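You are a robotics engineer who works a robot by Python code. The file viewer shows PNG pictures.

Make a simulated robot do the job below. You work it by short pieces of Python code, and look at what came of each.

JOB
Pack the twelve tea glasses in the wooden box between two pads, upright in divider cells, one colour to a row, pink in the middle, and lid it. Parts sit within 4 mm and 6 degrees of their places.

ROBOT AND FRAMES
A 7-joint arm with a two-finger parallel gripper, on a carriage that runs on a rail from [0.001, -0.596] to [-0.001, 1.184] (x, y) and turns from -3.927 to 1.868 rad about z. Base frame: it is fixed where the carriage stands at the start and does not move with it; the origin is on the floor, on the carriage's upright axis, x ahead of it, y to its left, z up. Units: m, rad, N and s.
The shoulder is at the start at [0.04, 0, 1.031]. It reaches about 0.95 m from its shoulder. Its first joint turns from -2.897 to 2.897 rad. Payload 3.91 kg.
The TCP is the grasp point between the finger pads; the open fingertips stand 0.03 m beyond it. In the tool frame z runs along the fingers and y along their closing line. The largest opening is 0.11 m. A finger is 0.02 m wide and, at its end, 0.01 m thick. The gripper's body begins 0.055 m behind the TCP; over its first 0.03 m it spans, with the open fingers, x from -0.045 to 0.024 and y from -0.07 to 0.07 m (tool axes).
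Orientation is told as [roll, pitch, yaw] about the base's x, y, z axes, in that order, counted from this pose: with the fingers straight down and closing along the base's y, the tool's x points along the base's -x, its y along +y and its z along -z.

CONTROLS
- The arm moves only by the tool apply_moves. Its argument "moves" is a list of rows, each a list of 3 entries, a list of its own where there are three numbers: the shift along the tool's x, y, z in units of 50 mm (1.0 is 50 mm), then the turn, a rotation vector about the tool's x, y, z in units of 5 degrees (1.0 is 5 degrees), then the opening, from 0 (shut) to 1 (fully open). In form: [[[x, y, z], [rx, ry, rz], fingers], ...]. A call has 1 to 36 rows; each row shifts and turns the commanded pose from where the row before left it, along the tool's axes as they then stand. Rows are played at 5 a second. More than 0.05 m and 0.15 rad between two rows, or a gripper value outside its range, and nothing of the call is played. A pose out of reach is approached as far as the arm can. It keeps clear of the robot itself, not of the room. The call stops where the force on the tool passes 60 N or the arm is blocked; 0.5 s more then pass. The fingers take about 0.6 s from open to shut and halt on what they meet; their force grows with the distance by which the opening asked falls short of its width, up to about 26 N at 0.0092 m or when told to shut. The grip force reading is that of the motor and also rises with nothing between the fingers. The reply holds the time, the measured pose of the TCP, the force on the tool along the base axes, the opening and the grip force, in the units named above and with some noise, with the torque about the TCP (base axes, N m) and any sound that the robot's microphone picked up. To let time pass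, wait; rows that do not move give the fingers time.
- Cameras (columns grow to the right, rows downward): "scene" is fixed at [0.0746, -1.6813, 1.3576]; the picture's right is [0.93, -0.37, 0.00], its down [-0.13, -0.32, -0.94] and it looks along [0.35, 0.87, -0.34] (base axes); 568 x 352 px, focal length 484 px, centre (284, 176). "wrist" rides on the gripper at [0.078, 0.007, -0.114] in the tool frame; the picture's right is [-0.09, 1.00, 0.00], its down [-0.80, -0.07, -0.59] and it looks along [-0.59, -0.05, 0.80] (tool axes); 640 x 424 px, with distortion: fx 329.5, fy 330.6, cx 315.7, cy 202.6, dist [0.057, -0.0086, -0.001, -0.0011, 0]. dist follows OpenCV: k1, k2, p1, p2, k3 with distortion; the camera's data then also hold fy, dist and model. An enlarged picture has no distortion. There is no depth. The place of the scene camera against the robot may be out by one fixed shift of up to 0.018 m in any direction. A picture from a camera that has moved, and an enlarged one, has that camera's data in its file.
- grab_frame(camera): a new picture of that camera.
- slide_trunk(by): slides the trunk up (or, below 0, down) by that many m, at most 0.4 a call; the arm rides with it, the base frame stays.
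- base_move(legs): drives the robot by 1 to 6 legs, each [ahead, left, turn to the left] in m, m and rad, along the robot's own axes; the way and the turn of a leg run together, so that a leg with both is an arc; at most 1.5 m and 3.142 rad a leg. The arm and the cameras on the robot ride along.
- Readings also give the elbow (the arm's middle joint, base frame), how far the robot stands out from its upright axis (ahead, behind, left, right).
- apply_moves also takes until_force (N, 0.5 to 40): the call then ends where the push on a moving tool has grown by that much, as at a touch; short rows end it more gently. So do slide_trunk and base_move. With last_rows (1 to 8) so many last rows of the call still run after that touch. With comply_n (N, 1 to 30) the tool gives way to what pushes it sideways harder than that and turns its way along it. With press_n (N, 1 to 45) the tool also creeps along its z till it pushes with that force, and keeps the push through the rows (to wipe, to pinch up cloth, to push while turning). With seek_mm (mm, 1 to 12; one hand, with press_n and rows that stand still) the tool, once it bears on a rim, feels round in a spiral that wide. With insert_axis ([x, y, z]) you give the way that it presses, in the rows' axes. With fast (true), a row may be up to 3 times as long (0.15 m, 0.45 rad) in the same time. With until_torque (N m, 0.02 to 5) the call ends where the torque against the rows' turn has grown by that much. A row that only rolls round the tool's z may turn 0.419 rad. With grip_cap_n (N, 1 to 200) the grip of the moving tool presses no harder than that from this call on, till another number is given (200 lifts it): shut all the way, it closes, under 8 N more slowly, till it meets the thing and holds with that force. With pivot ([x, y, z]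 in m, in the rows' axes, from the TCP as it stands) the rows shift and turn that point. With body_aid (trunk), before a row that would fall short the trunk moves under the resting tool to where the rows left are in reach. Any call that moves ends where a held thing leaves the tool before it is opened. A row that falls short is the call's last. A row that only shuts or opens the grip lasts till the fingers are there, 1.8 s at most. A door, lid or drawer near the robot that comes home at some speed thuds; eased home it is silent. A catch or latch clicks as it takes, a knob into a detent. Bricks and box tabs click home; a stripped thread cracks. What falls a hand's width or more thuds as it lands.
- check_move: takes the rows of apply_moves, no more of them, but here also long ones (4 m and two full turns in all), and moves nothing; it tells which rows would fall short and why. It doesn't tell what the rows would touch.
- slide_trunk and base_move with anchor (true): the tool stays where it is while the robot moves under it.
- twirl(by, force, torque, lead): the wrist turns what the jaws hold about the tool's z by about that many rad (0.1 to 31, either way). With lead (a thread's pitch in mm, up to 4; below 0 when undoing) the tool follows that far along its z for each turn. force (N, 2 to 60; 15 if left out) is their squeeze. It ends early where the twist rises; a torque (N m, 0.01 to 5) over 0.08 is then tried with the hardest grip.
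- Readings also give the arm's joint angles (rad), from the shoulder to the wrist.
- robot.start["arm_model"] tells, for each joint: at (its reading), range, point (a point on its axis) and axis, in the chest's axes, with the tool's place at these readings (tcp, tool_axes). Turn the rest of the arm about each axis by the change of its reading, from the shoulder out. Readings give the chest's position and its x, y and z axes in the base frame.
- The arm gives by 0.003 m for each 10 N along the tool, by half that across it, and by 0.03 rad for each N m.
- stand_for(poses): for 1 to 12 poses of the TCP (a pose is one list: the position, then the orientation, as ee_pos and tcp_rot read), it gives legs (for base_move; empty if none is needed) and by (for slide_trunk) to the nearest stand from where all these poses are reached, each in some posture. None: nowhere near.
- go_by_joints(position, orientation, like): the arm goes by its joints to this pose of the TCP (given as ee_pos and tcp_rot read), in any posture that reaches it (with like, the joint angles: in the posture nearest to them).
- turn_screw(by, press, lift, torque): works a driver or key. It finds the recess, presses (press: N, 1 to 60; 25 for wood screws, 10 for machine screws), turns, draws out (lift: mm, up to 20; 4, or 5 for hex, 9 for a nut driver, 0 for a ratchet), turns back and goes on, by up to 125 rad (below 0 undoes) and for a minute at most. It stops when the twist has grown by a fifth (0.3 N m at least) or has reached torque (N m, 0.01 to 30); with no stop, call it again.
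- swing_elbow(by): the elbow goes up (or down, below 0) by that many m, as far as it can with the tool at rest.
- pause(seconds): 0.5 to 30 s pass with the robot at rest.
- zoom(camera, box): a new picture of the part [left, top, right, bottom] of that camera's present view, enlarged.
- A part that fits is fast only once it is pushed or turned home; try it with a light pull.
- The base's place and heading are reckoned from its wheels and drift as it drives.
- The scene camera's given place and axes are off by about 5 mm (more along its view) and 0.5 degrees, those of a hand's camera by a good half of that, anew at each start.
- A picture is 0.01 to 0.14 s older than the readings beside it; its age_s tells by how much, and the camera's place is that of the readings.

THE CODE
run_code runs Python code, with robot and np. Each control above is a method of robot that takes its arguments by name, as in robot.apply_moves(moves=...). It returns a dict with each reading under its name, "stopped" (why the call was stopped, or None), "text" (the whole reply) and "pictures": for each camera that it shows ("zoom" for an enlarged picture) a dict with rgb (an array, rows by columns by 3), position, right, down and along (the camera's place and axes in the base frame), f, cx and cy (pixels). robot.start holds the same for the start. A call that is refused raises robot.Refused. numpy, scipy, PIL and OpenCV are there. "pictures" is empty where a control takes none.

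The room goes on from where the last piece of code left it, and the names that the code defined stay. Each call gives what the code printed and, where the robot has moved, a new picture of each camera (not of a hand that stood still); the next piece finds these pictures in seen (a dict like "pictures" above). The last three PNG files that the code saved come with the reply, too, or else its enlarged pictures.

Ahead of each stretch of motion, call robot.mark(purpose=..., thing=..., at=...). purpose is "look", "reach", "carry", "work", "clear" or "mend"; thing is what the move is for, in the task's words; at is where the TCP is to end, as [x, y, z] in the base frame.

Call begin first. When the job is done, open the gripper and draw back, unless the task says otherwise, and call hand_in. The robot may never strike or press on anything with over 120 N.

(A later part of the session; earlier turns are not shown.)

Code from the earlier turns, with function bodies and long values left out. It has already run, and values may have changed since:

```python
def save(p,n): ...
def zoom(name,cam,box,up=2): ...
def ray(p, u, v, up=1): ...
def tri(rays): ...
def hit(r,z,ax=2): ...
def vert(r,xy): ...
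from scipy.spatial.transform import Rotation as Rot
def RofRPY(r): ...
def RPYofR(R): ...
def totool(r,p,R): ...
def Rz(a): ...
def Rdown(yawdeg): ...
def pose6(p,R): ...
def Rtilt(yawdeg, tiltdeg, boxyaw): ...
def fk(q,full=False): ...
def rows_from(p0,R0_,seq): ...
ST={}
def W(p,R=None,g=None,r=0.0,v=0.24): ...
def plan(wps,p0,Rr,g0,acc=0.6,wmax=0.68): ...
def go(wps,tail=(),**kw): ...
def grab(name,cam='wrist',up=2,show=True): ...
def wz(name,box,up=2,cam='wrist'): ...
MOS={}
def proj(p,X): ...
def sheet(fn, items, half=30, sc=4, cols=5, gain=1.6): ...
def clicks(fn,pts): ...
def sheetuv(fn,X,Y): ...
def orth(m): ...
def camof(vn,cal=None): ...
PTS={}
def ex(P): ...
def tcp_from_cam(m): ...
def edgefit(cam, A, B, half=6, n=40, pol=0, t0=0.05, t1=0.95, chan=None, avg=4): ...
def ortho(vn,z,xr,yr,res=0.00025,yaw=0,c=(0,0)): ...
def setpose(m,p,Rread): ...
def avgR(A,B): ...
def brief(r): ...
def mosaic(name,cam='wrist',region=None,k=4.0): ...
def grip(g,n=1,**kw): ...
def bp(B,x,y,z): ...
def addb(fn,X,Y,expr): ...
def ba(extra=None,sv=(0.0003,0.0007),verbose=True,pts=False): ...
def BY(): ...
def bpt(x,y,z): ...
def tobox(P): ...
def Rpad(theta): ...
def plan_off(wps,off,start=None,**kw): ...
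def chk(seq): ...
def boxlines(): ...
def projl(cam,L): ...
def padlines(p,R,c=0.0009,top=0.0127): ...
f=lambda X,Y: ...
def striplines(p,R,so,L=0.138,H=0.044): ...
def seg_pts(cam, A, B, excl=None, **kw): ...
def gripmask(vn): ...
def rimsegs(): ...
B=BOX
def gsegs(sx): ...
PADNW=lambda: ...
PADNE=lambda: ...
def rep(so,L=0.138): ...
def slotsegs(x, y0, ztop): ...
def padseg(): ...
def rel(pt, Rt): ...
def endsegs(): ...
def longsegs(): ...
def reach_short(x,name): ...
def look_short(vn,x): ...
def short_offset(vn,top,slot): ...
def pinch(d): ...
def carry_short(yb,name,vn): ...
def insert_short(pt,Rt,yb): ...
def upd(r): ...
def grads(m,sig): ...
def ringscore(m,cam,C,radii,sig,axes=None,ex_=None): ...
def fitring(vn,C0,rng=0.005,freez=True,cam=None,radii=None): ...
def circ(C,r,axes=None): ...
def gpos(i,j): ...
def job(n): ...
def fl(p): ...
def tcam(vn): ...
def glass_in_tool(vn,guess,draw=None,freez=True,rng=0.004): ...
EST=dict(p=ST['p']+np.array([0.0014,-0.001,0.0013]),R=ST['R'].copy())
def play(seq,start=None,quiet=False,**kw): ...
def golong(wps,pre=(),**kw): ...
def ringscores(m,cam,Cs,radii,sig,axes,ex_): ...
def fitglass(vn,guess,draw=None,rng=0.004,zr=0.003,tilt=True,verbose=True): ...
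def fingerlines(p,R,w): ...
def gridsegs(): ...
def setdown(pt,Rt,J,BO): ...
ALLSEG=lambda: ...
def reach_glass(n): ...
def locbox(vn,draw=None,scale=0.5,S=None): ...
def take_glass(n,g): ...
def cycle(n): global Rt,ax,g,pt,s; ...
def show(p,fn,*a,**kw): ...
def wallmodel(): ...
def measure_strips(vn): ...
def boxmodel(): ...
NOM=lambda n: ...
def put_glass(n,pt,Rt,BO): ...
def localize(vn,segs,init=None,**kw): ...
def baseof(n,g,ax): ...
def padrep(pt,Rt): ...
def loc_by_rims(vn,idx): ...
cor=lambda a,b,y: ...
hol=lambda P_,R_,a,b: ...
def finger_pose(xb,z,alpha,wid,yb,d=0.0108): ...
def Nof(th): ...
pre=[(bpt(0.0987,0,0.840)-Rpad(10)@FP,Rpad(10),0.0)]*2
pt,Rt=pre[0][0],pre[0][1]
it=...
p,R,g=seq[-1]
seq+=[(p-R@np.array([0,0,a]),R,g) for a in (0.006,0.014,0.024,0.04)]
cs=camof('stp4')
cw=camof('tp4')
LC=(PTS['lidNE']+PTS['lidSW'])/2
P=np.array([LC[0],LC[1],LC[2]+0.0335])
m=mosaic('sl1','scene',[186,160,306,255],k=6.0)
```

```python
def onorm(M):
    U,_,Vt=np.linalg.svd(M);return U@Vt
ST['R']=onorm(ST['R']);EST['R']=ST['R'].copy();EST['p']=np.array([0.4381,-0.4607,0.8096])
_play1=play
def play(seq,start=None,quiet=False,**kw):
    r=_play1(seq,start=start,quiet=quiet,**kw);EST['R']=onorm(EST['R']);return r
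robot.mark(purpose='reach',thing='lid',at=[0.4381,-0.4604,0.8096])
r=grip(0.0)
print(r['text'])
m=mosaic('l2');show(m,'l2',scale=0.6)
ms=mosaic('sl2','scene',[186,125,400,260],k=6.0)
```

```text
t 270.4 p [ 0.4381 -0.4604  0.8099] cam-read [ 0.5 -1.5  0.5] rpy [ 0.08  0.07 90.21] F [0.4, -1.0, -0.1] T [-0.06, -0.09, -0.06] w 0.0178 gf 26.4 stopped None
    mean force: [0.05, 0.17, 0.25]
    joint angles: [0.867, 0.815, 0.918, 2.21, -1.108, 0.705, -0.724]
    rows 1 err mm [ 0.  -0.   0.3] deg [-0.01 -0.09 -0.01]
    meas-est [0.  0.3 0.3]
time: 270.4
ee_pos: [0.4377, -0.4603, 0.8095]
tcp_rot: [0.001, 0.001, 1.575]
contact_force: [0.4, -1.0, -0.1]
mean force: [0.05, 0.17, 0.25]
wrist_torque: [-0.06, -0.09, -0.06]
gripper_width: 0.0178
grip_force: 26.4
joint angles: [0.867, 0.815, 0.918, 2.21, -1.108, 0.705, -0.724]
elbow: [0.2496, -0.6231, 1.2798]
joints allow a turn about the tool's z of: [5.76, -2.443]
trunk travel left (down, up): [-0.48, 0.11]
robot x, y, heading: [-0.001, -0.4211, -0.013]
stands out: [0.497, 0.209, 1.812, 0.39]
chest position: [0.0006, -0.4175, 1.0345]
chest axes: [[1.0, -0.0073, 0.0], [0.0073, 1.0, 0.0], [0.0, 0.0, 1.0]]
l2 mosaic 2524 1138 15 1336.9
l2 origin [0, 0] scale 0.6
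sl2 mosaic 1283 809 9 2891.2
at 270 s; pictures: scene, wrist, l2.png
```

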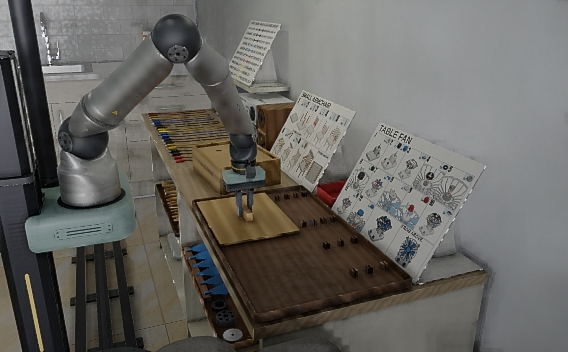

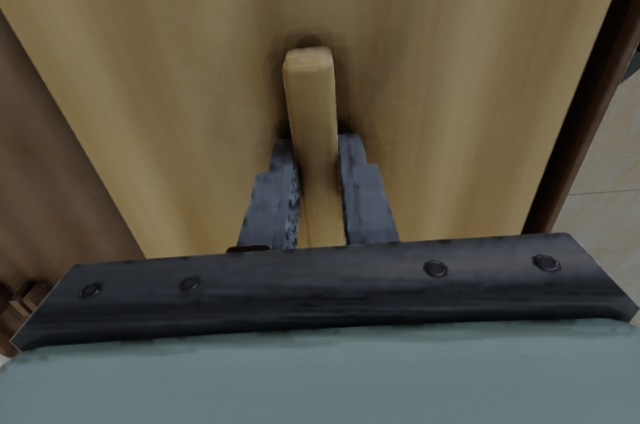

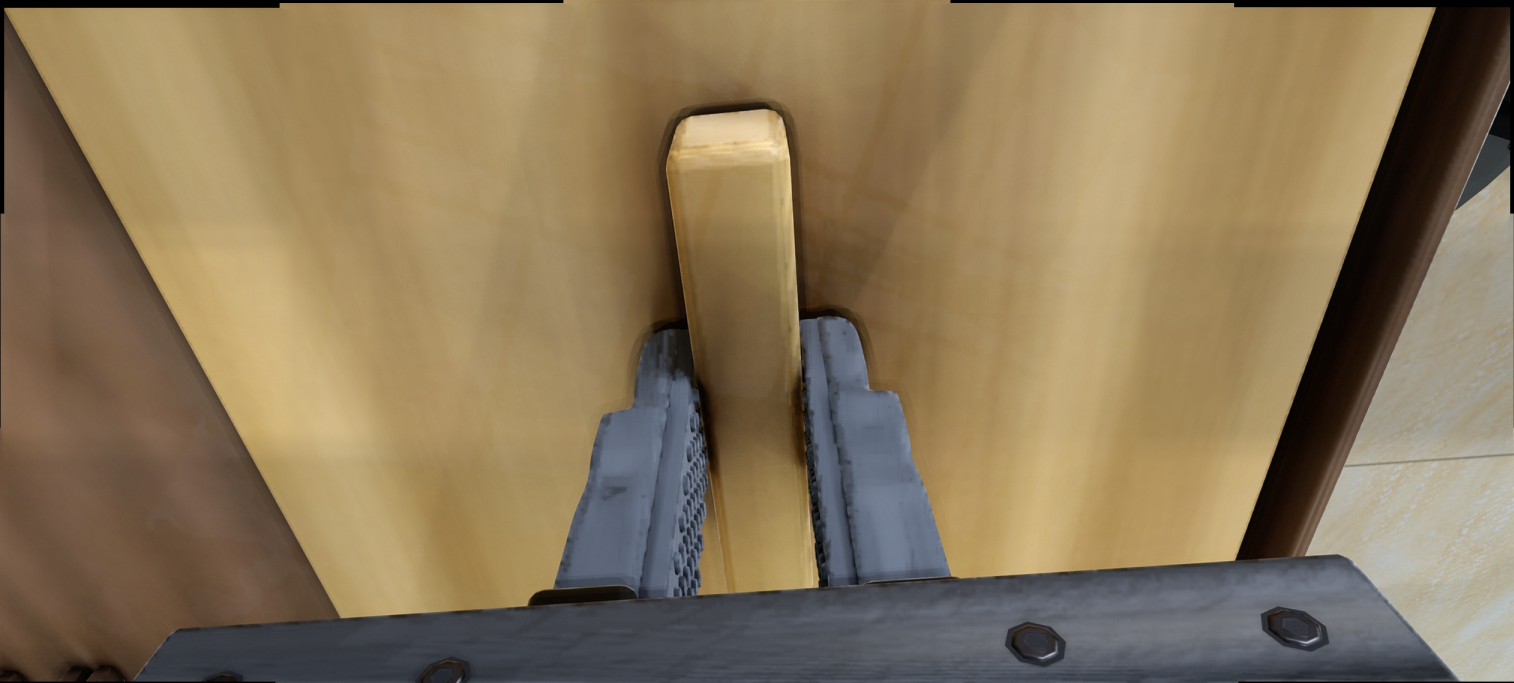

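```python
c=tcam('l2');p,R=MOS['l2']['tcp']
def tl(P): return (R.T@(P-p))*1e3
zt=0.7761
E=[hit(ray(c,u,v,0.6),zt) for u,v in ((10,20),(340,616))]
Wt=[hit(ray(c,u,v,0.6),zt) for u,v in ((1436,10),(1237,559))]
for P in E+Wt: print(P.round(4),tl(P).round(1))
for u,v in ((683,117),(778,110)): 
    P=hit(ray(c,u,v,0.6),zt);print('handle base',P.round(4),tl(P).round(1))
for u,v in ((672,155),(787,147)): 
    P=hit(ray(c,u,v,0.6),zt+0.023);print('handle top',P.round(4),tl(P).round(1))
# lid outline in the scene picture
def lidl(cx,cy,z,yaw):
    Rm=Rz(yaw);return [[np.array([cx,cy,z])+Rm@np.array([a*0.1103,b*0.1442,0]) for a,b in((-1,-1),(1,-1),(1,1),(-1,1),(-1,-1))]]
cs=camof('sl2')
L=projl(cs,lidl(0.4377,-0.463,0.7761,np.radians(-0.1))+boxlines()[:2])
show(MOS['sl2'],'sl2',box=[0,0,800,809],scale=1.5,lines=L)
show(MOS['sl2'],'sl2b',box=[0,0,800,809],scale=1.5)
```

```text
[ 0.5489 -0.53    0.7761] [  69.9 -110.6   33.7]
[ 0.5488 -0.3973  0.7761] [ -62.7 -110.9   33.6]
[ 0.3276 -0.5117  0.7761] [ 50.8 110.6  34. ]
[ 0.3272 -0.3976  0.7761] [-63.2 110.6  33.9]
handle base [ 0.4459 -0.5067  0.7761] [46.3 -7.6 33.8]
handle base [ 0.43   -0.5064  0.7761] [45.9  8.2 33.9]
handle top [ 0.446  -0.5065  0.7991] [46.1 -7.7 10.8]
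handle top [ 0.4294 -0.5061  0.7991] [45.6  8.8 10.9]
sl2 origin [0, 0] scale 1.5
sl2b origin [0, 0] scale 1.5
at 270 s; pictures: sl2.png, sl2b.png
```

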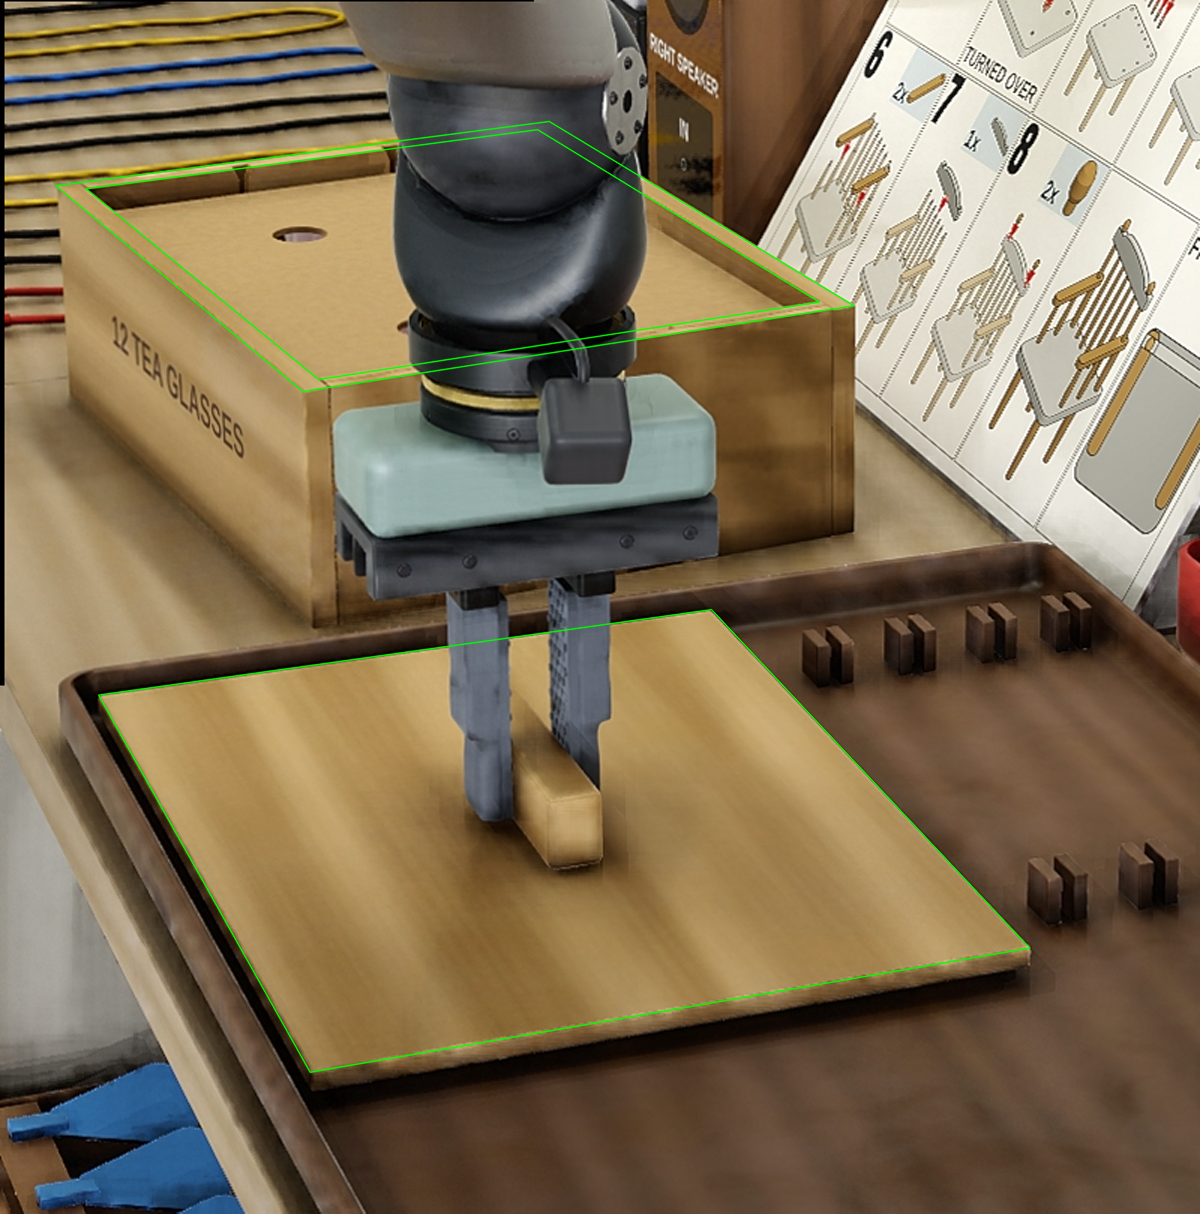

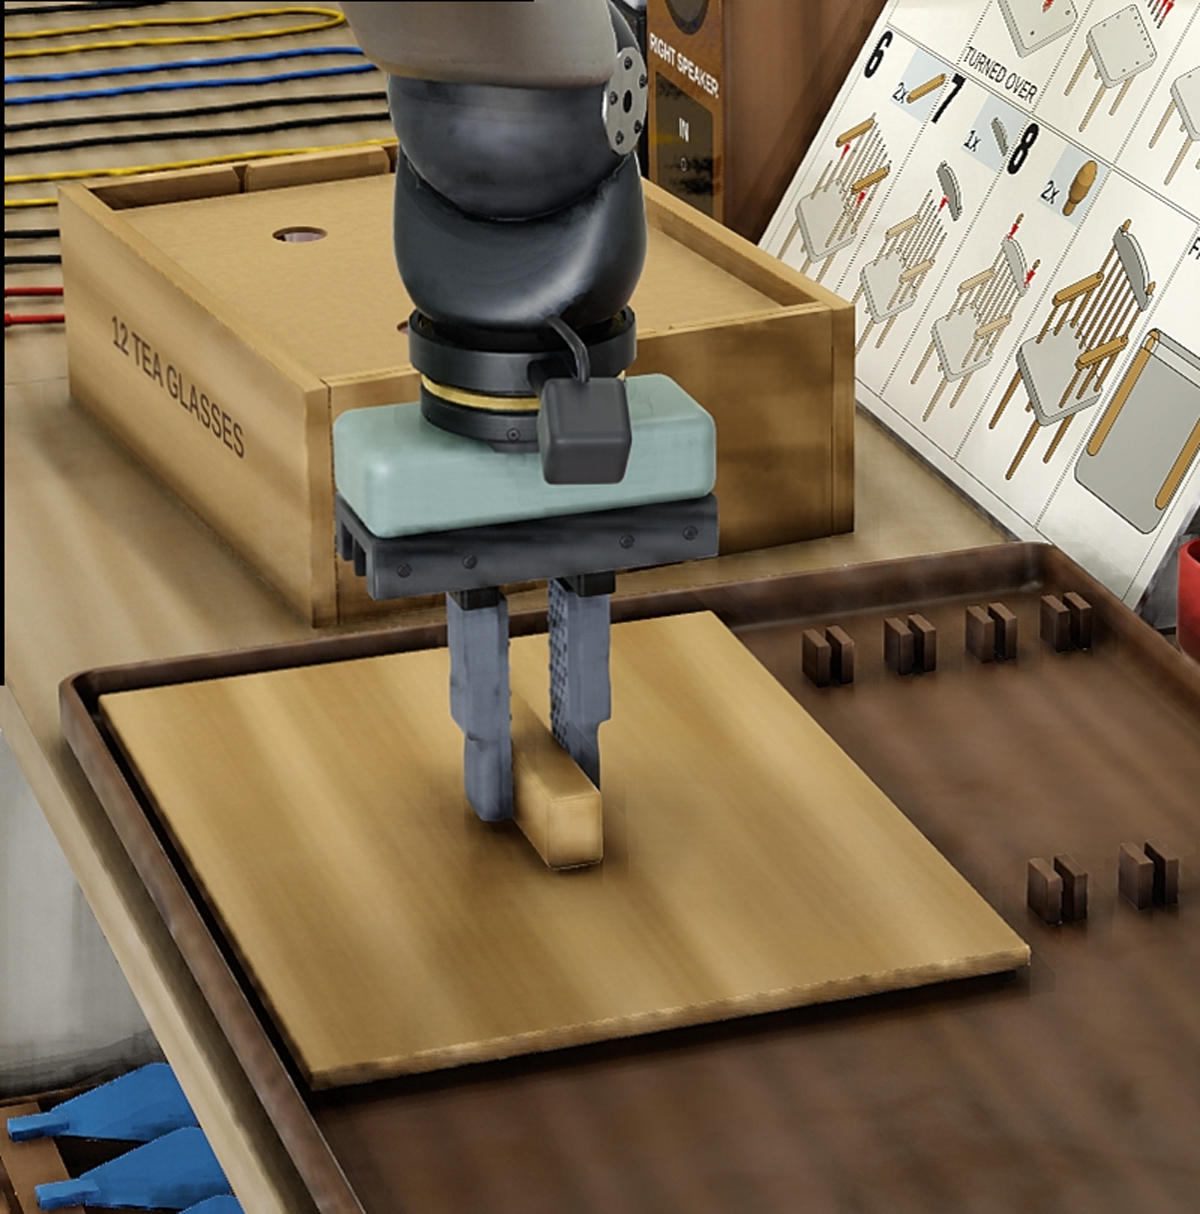

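```python
Rl=Rdown(90+BY()+0.1)
LOFF=np.array([0.0027,0,0.0338])
cen=bpt(0.0004,0,0.0)
tgt=cen-Rl@np.array([LOFF[0],0,0]);tgt[2]=0.8905
print(tgt)
robot.mark(purpose='carry',thing='lid',at=tgt.round(4).tolist())
p0=EST['p'].copy()
hov=np.r_[tgt[:2],0.9035]
r=golong([W(np.r_[p0[:2],0.84],EST['R'],0.0,r=0.01,v=0.10),
          W(np.r_[p0[0]+0.002,p0[1]+0.01,0.935],EST['R'],0.0,r=0.045,v=0.18),
          W(np.r_[tgt[:2],0.932],Rl,0.0,r=0.02,v=0.2),
          W(hov,Rl,0.0,v=0.06)])
print(r['text'])
m=mosaic('l3');show(m,'l3',scale=0.6)
ms=mosaic('sl3','scene',[186,125,286,205],k=6.0)
show(ms,'sl3',scale=2.2)
```

```text
[ 0.5142 -0.0901  0.8905]
t 273.9 p [ 0.5154 -0.0906  0.9052] cam-read [ 0.5 -1.1  0. ] rpy [ 0.1  -0.27 95.77] F [0.2, -0.2, -4.1] T [0.0, 0.0, 0.0] w 0.0178 gf 26.0 stopped None
    joint angles: [0.012, 0.948, 1.009, 1.552, -0.857, 1.133, -0.492]
    rows 15 err mm [ 1.2 -0.5  1.7] deg [ 0.26  0.13 -0.43]
    meas-est [ 1.2 -0.5  1.7]
time: 273.9
ee_pos: [0.515, -0.0907, 0.9051]
tcp_rot: [0.002, -0.004, 1.673]
contact_force: [0.2, -0.2, -4.1]
wrist_torque: [0.0, 0.0, 0.0]
gripper_width: 0.0178
grip_force: 26.0
joint angles: [0.012, 0.948, 1.009, 1.552, -0.857, 1.133, -0.492]
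elbow: [0.3625, -0.3915, 1.2371]
joints allow a turn about the tool's z of: [4.712, -2.618]
trunk travel left (down, up): [-0.48, 0.11]
robot x, y, heading: [-0.001, -0.4211, -0.013]
stands out: [0.571, 0.209, 1.812, 0.39]
chest position: [0.0007, -0.4174, 1.0344]
chest axes: [[1.0, -0.0073, -0.0002], [0.0073, 1.0, -0.0001], [0.0002, 0.0001, 1.0]]
l3 mosaic 2524 1138 15 1336.9
l3 origin [0, 0] scale 0.6
sl3 mosaic 601 480 4 2888.05
sl3 origin [0, 0] scale 2.2
at 274 s; pictures: scene, wrist, l3.png, sl3.png
```

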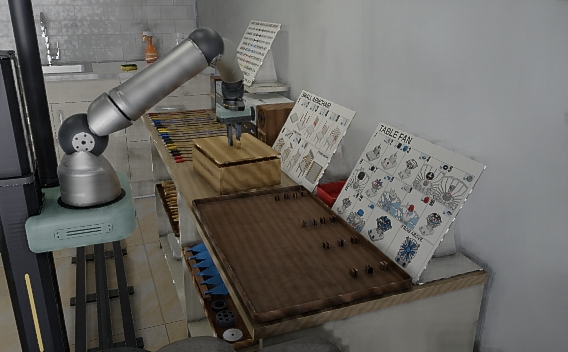

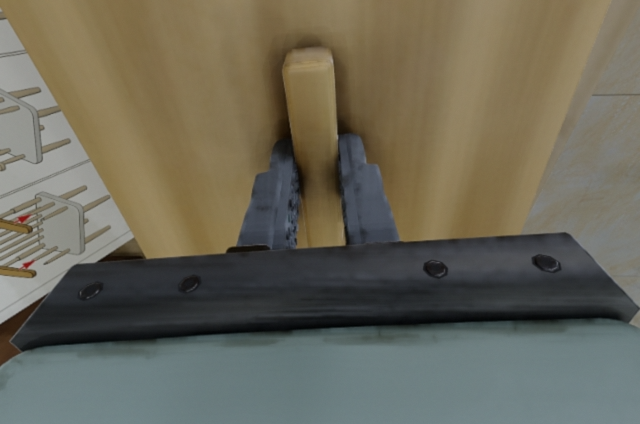

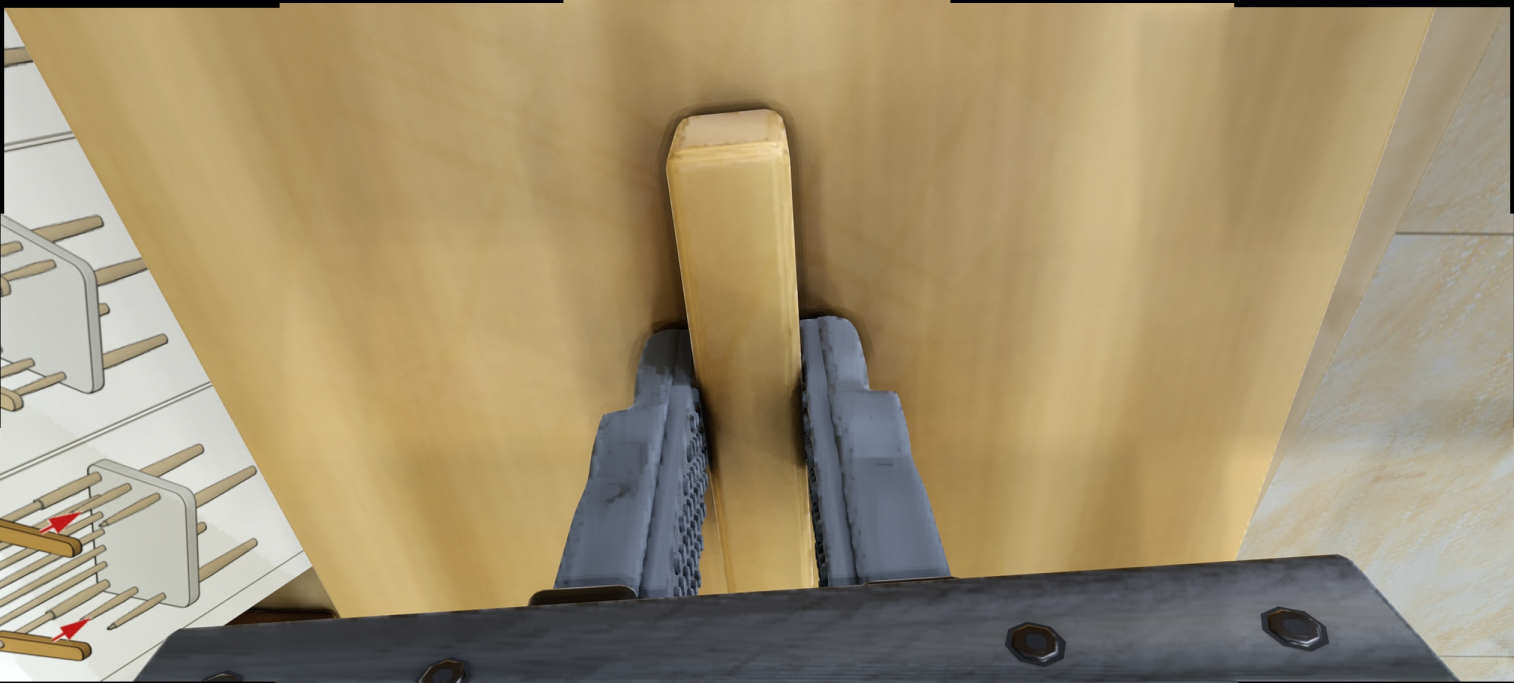

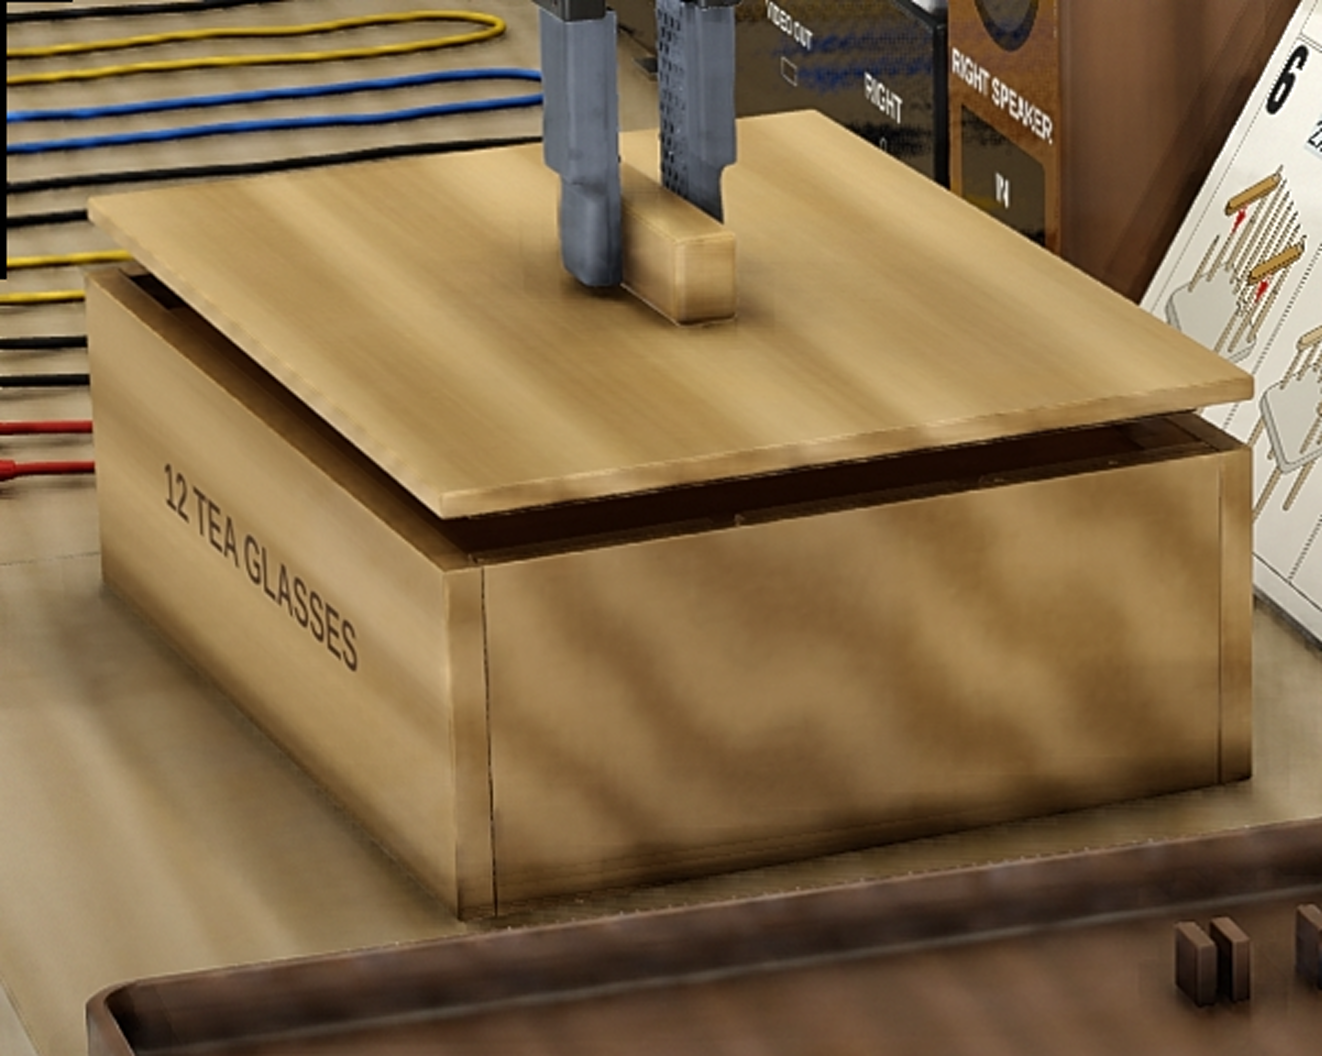

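```python
cs=camof('sl3')
p,R=ST['p'],ST['R']
def lidc(p,R,a,b,dz=0): return p+R@np.array([LOFF[0]-b*0.1442,-a*0.1103,LOFF[2]+dz])
items=[]
for nm,a,b in (('SW',-1,-1),('SE',1,-1),('NW',-1,1),('NE',1,1)):
    items.append(('sl3','lid top '+nm,proj(cs,lidc(p,R,a,b))[0]))
for nm,a,b in (('SW',-1,-1),('SE',1,-1),('NW',-1,1)):
    items.append(('sl3','box '+nm,proj(cs,bpt(a*B['ow'],b*B['ol'],B['zr']))[0]))
items.append(('sl3','handle',proj(cs,p+R@np.array([0.046,0.009,0.0108]))[0]))
sheet('c',items,half=20,sc=9,cols=4)
for it in items: print(it[1],it[2].round(1))
```

```text
lid top SW [201.  225.4]
lid top SE [570.8 171.4]
lid top NW [38.5 90.2]
lid top NE [369.1  50. ]
box SW [201.6 260.7]
box SE [568.7 203.6]
box NW [ 37.1 123.7]
handle [305.8 112.2]
at 274 s; pictures: c.png
```

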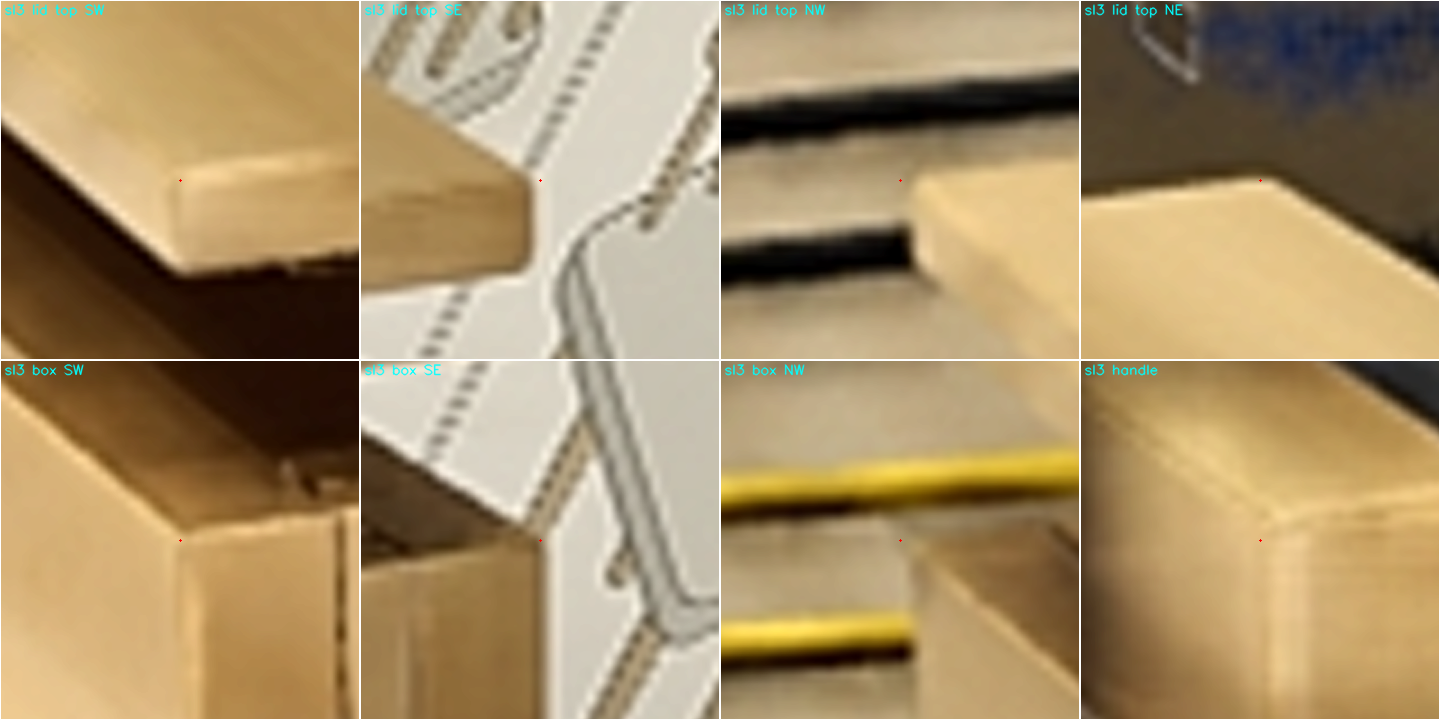

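```python
from scipy.optimize import least_squares
from scipy.ndimage import map_coordinates
im=MOS['sl3']['rgb'].astype(float)
def prof(u0,v0,v1,h=6):
    us=np.arange(u0-h,u0+h+.01,0.5)
    P=np.array([[map_coordinates(im[...,k],[np.full(len(us),v-0.5),us-0.5],order=3) for k in range(3)] for v in np.arange(v0,v1+.1,1)]).mean(0)
    g=np.linalg.norm(np.diff(P,axis=1),axis=0);um=(us[1:]+us[:-1])/2
    i=g.argmax();w=g[max(0,i-2):i+3];return (um[max(0,i-2):i+3]*w).sum()/w.sum(),g.max()
print('lid SE',prof(570,174,180),'box SE',prof(569,208,214),prof(569,230,240))
print('lid NW',prof(39,96,99),'box NW',prof(38,132,135),prof(39,144,148))
zl=0.8714
for nm,a,b,zz in (('SE',1,-1,(zl-0.003,0.847,0.833)),('NW',-1,1,(zl-0.004,0.845,0.837)),('SW',-1,-1,(zl,0.851,0.83))):
    print(nm,[proj(cs,bpt(a*B['ow'],b*B['ol'],z))[0].round(2) for z in zz])
# predicted from the hand pose
for nm,a,b in (('SW',-1,-1),('SE',1,-1),('NW',-1,1),('NE',1,1)):
    print(nm,(tobox(lidc(p,R,a,b))*1e3).round(1))
print(ST['p'],ST['pc'],EST['p'])
show(MOS['sl3'],'a',box=[480,150,601,230],scale=10,gain=2.0)
show(MOS['sl3'],'b',box=[170,200,290,280],scale=10,gain=2.6)
```

```text
lid SE (np.float64(570.116858546263), np.float64(55.036149696869764)) box SE (np.float64(569.5439578118161), np.float64(44.6323786335207)) (np.float64(569.4341714411772), np.float64(26.58948104871269))
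lid NW (np.float64(39.875138466401644), np.float64(59.5070633798922)) box NW (np.float64(38.739582999298655), np.float64(9.089565607163934)) (np.float64(39.21674349005773), np.float64(2.783759463980697))
SE [array([568.84, 174.58]), array([568.7 , 210.57]), array([568.61, 233.94])]
NW [array([35.51, 98.28]), array([ 37.68, 133.24]), array([ 38.45, 145.65])]
SW [array([200.09, 224.73]), array([201.63, 260.99]), array([203.19, 297.97])]
SW [-109.7 -144.   870.9]
SE [ 110.9 -145.3  870.5]
NW [-108.   144.4  872.3]
NE [112.6 143.1 871.9]
[ 0.5154 -0.0906  0.9052] [ 0.516  -0.0917  0.9052] [ 0.5146 -0.0902  0.904 ]
a origin [480, 150] scale 10
b origin [170, 200] scale 10
at 274 s; pictures: a.png, b.png
```

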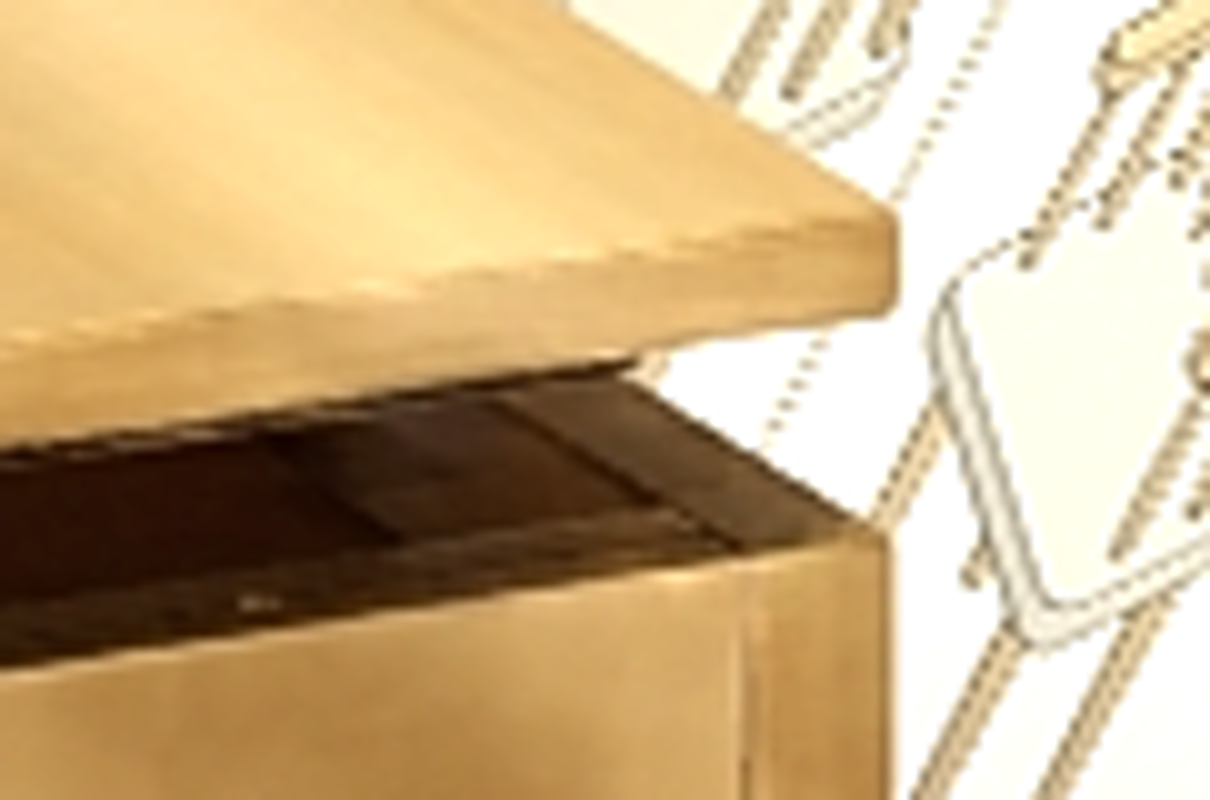

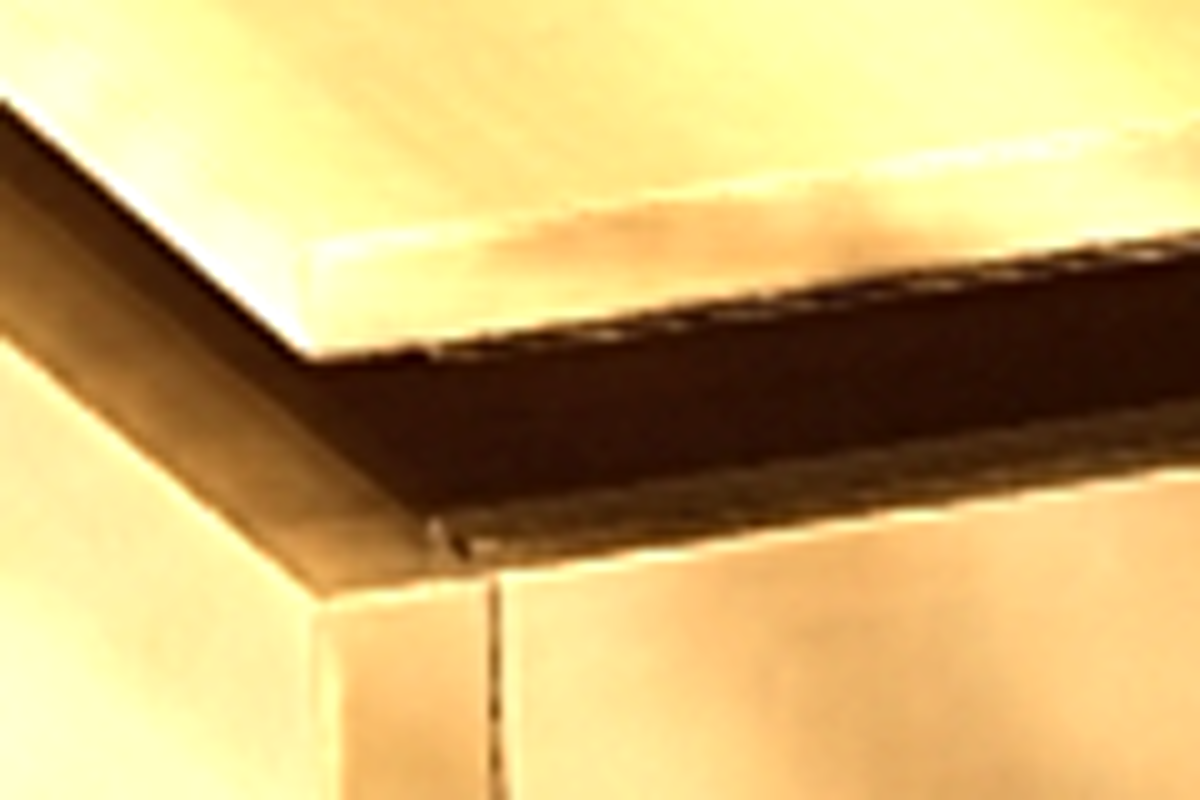

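```python
robot.mark(purpose='carry',thing='lid',at=tgt.round(4).tolist())
p0,R0_=ST['p'].copy(),ST['R'].copy()
dv=Rot.from_matrix(Rl@R0_.T).as_rotvec()
seq=[]
xy=tgt[:2]+np.array([0.0001,0.0])
for z,f in ((0.9028,0.6),(0.9003,1),(0.8986,1),(0.8972,1),(0.8958,1),(0.8944,1),(0.8931,1),(0.8919,1),(0.8908,1),(0.8898,1),(0.8888,1),(0.888,1)):
    seq.append((np.r_[p0[:2]+f*(xy-p0[:2]),z],Rot.from_rotvec(f*dv).as_matrix()@R0_,0.0))
r=play(seq,until_force=3.5)
print(r['text'])
ms=mosaic('sl4','scene',[186,125,286,205],k=6.0)
show(ms,'sl4',scale=2.2)
```

```text
t 276.4 p [ 0.5134 -0.0914  0.891 ] cam-read [ 1.7 -0.3 -0.1] rpy [-0.04  0.01 96.3 ] F [0.6, -0.3, -2.8] T [-0.08, -0.07, -0.03] w 0.0178 gf 26.3 stopped stopped in row 10: the force on the tool changed by as much as was asked; the commanded pose now lies on the row's line, as far along as the tool got
    joint angles: [0.007, 0.96, 0.99, 1.567, -0.873, 1.108, -0.487]
    stopped in row 10: the force on the tool changed by as much as was asked; the commanded pose now lies on the row's line, as far along as the tool got
    rows 12 err mm [-0.9 -1.3  3. ] deg [-0.01 -0.04  0.1 ]
    meas-est [-0.1 -1.7  0. ]
time: 276.4
ee_pos: [0.5122, -0.0921, 0.891]
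tcp_rot: [0.0, 0.001, 1.681]
contact_force: [0.6, -0.3, -2.8]
wrist_torque: [-0.08, -0.07, -0.03]
gripper_width: 0.0178
grip_force: 26.3
joint angles: [0.007, 0.96, 0.99, 1.567, -0.873, 1.108, -0.487]
elbow: [0.3643, -0.3896, 1.2358]
joints allow a turn about the tool's z of: [4.712, -2.618]
trunk travel left (down, up): [-0.48, 0.11]
robot x, y, heading: [-0.001, -0.4211, -0.013]
stands out: [0.569, 0.209, 1.812, 0.39]
chest position: [0.0006, -0.4174, 1.0344]
chest axes: [[1.0, -0.0073, -0.0001], [0.0073, 1.0, -0.0001], [0.0001, 0.0001, 1.0]]
stopped in row 10: the force on the tool changed by as much as was asked; the commanded pose now lies on the row's line, as far along as the tool got
sl4 mosaic 601 480 4 2888.05
sl4 origin [0, 0] scale 2.2
at 276 s; pictures: scene, wrist, sl4.png
```

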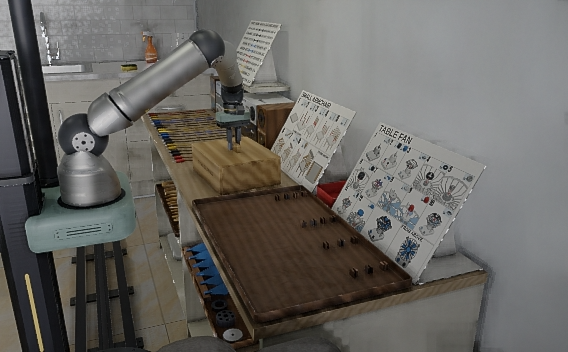

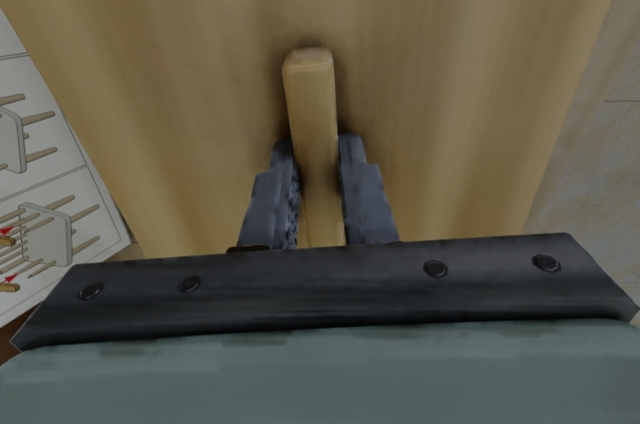

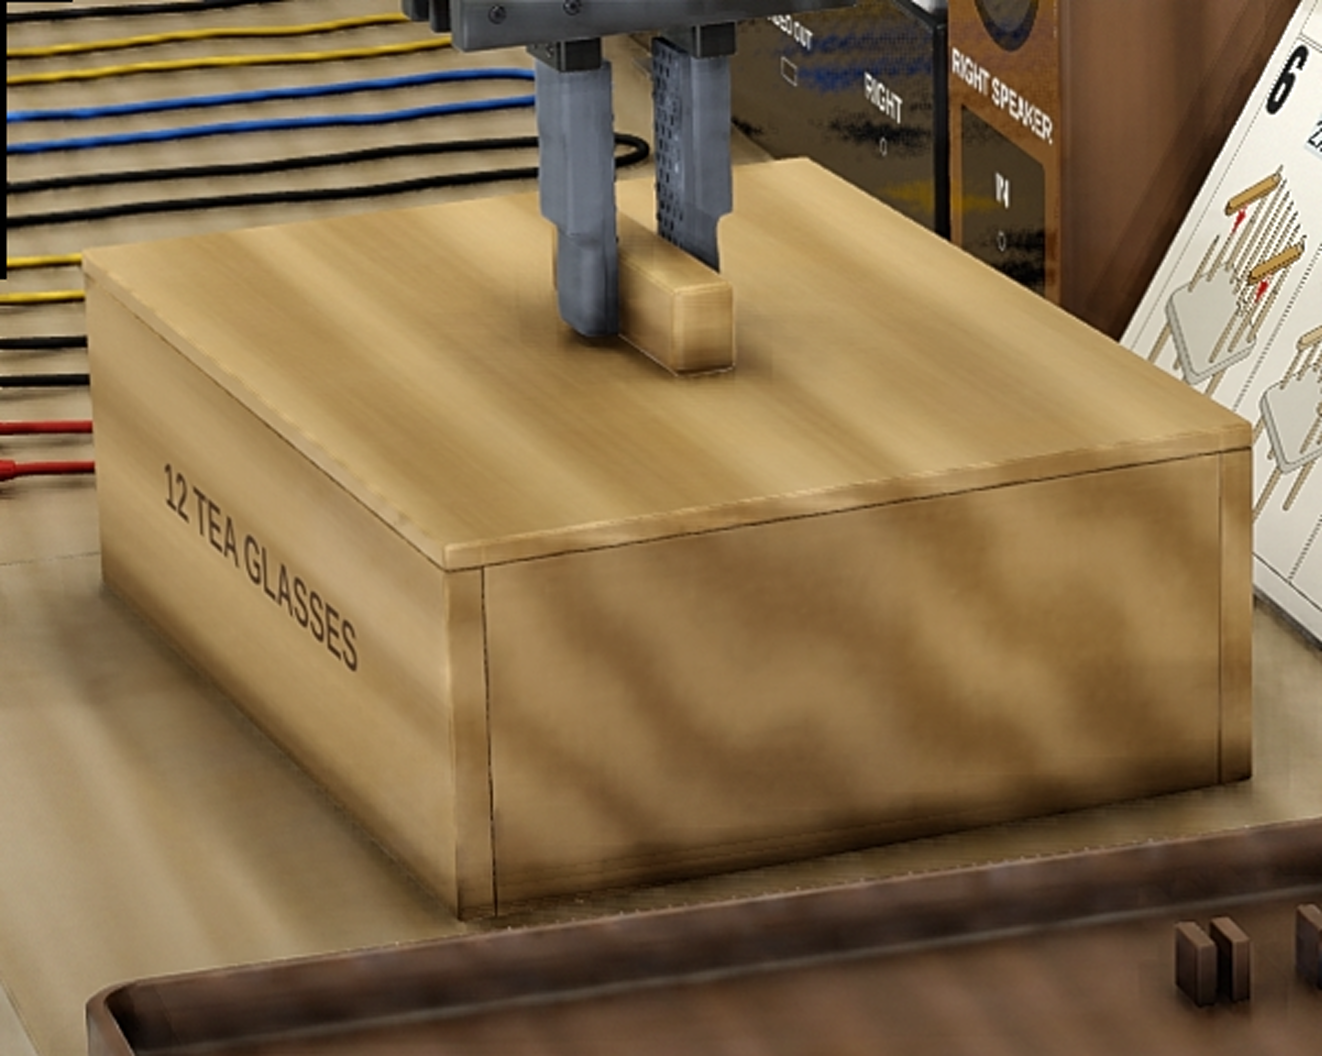

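```python
robot.mark(purpose='work',thing='lid',at=[0.5134,-0.0914,0.8905])
rows=[[[0,0,d/50.],[0,0,0],0.0] for d in (1.5,1.5,1.2,0,0)]
r=robot.apply_moves(moves=rows);upd(r);print(r['text'])
ms=mosaic('sl5','scene',[186,125,286,205],k=6.0)
show(ms,'sl5',scale=2.2)
```

```text
time: 277.5
ee_pos: [0.5123, -0.0921, 0.891]
tcp_rot: [0.0, 0.001, 1.681]
contact_force: [-0.2, -1.0, 7.1]
mean force: [0.2, -0.85, 6.58]
wrist_torque: [-0.08, 0.07, -0.03]
gripper_width: 0.0178
grip_force: 25.7
joint angles: [0.005, 0.96, 0.99, 1.566, -0.873, 1.108, -0.487]
elbow: [0.3646, -0.39, 1.2346]
joints allow a turn about the tool's z of: [4.712, -2.618]
trunk travel left (down, up): [-0.48, 0.11]
robot x, y, heading: [-0.001, -0.4211, -0.013]
stands out: [0.569, 0.209, 1.812, 0.39]
chest position: [0.0003, -0.4177, 1.0345]
chest axes: [[1.0, -0.0073, 0.0003], [0.0073, 1.0, 0.0002], [-0.0003, -0.0002, 1.0]]
sl5 mosaic 601 480 4 2888.05
sl5 origin [0, 0] scale 2.2
at 278 s; pictures: scene, wrist, sl5.png
```

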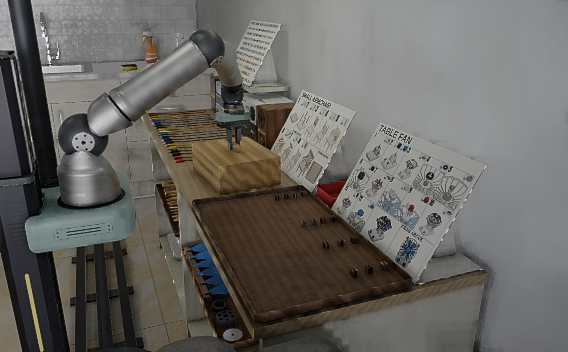

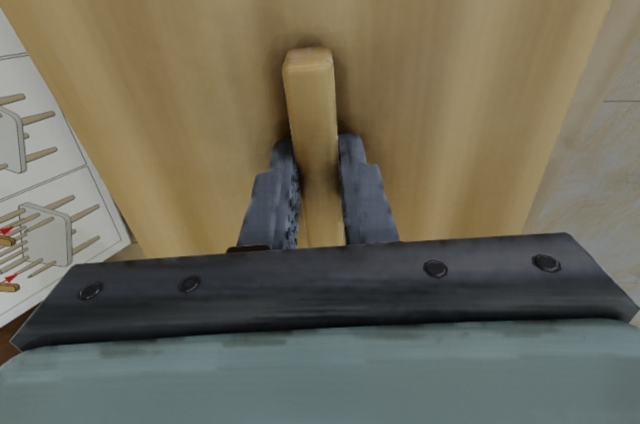

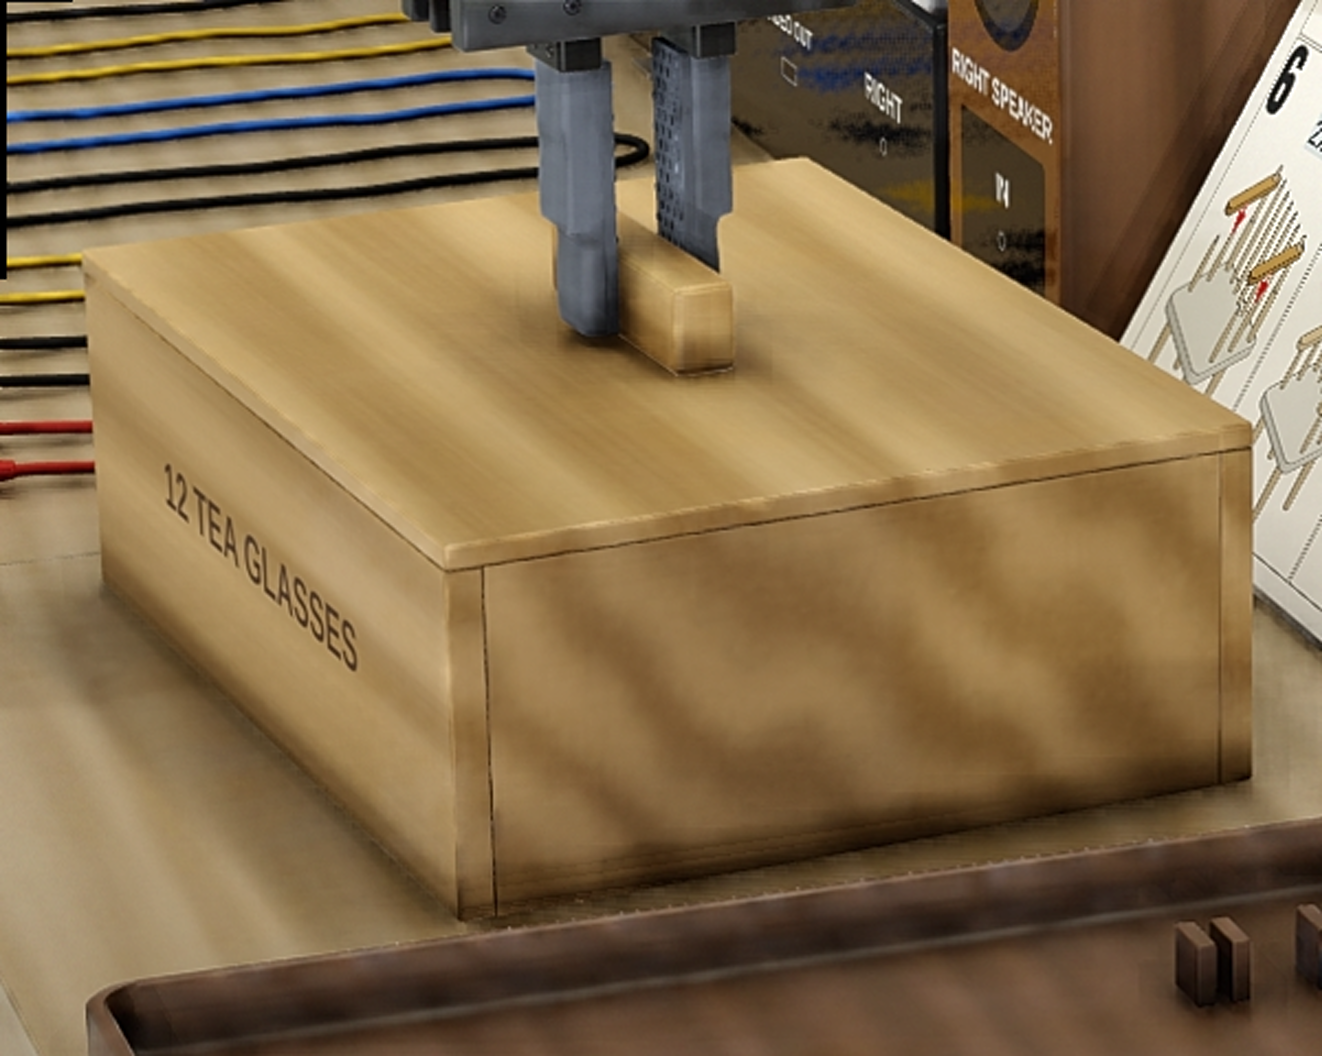

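```python
end=np.array([0.46,-0.16,1.08])
robot.mark(purpose='clear',thing='lid',at=end.tolist())
p0,Rr=ST['p'].copy(),onorm(ST['R'])
p1=p0+np.array([0,0,0.0012])
seq=[(p1,Rr,0.2),(p1,Rr,0.4),(p1,Rr,0.5)]
seq+=plan([W(p1+np.array([0,0,0.075]),Rr,0.8,r=0.035,v=0.18),W(end,Rr,1.0,v=0.22)],p1,Rr,0.5)
r=play(seq,start=(p0,Rr));print(r['text'])
ms=mosaic('sl6','scene',[186,125,286,205],k=6.0)
show(ms,'sl6',scale=2.2)
m=mosaic('l6');show(m,'l6',scale=0.6)
```

```text
t 280.0 p [ 0.461  -0.1605  1.0766] cam-read [ 0.9 -0.7 -0.5] rpy [-0.08  0.24 96.27] F [0.1, 0.0, 0.1] T [-0.04, 0.01, 0.04] w 0.1079 gf 0.0 stopped None
    joint angles: [0.33, 0.599, 1.274, 1.679, -0.595, 1.318, -0.634]
    rows 10 err mm [ 1.  -0.5 -3.4] deg [-0.22 -0.06 -0.03]
    meas-est [ 1.  -1.6 -3.4]
time: 280.0
ee_pos: [0.4603, -0.1609, 1.0769]
tcp_rot: [-0.002, 0.005, 1.68]
contact_force: [0.1, 0.0, 0.1]
wrist_torque: [-0.04, 0.01, 0.04]
gripper_width: 0.1079
grip_force: 0.0
joint angles: [0.33, 0.599, 1.274, 1.679, -0.595, 1.318, -0.634]
elbow: [0.261, -0.4593, 1.3447]
joints allow a turn about the tool's z of: [4.014, -2.793]
trunk travel left (down, up): [-0.48, 0.11]
robot x, y, heading: [-0.001, -0.4211, -0.013]
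stands out: [0.528, 0.209, 1.812, 0.39]
chest position: [0.0006, -0.4174, 1.0345]
chest axes: [[1.0, -0.0073, -0.0001], [0.0073, 1.0, -0.0001], [0.0001, 0.0001, 1.0]]
sl6 mosaic 601 480 4 2888.05
sl6 origin [0, 0] scale 2.2
l6 mosaic 2524 1138 15 1336.9
l6 origin [0, 0] scale 0.6
at 280 s; pictures: scene, wrist, sl6.png, l6.png
```

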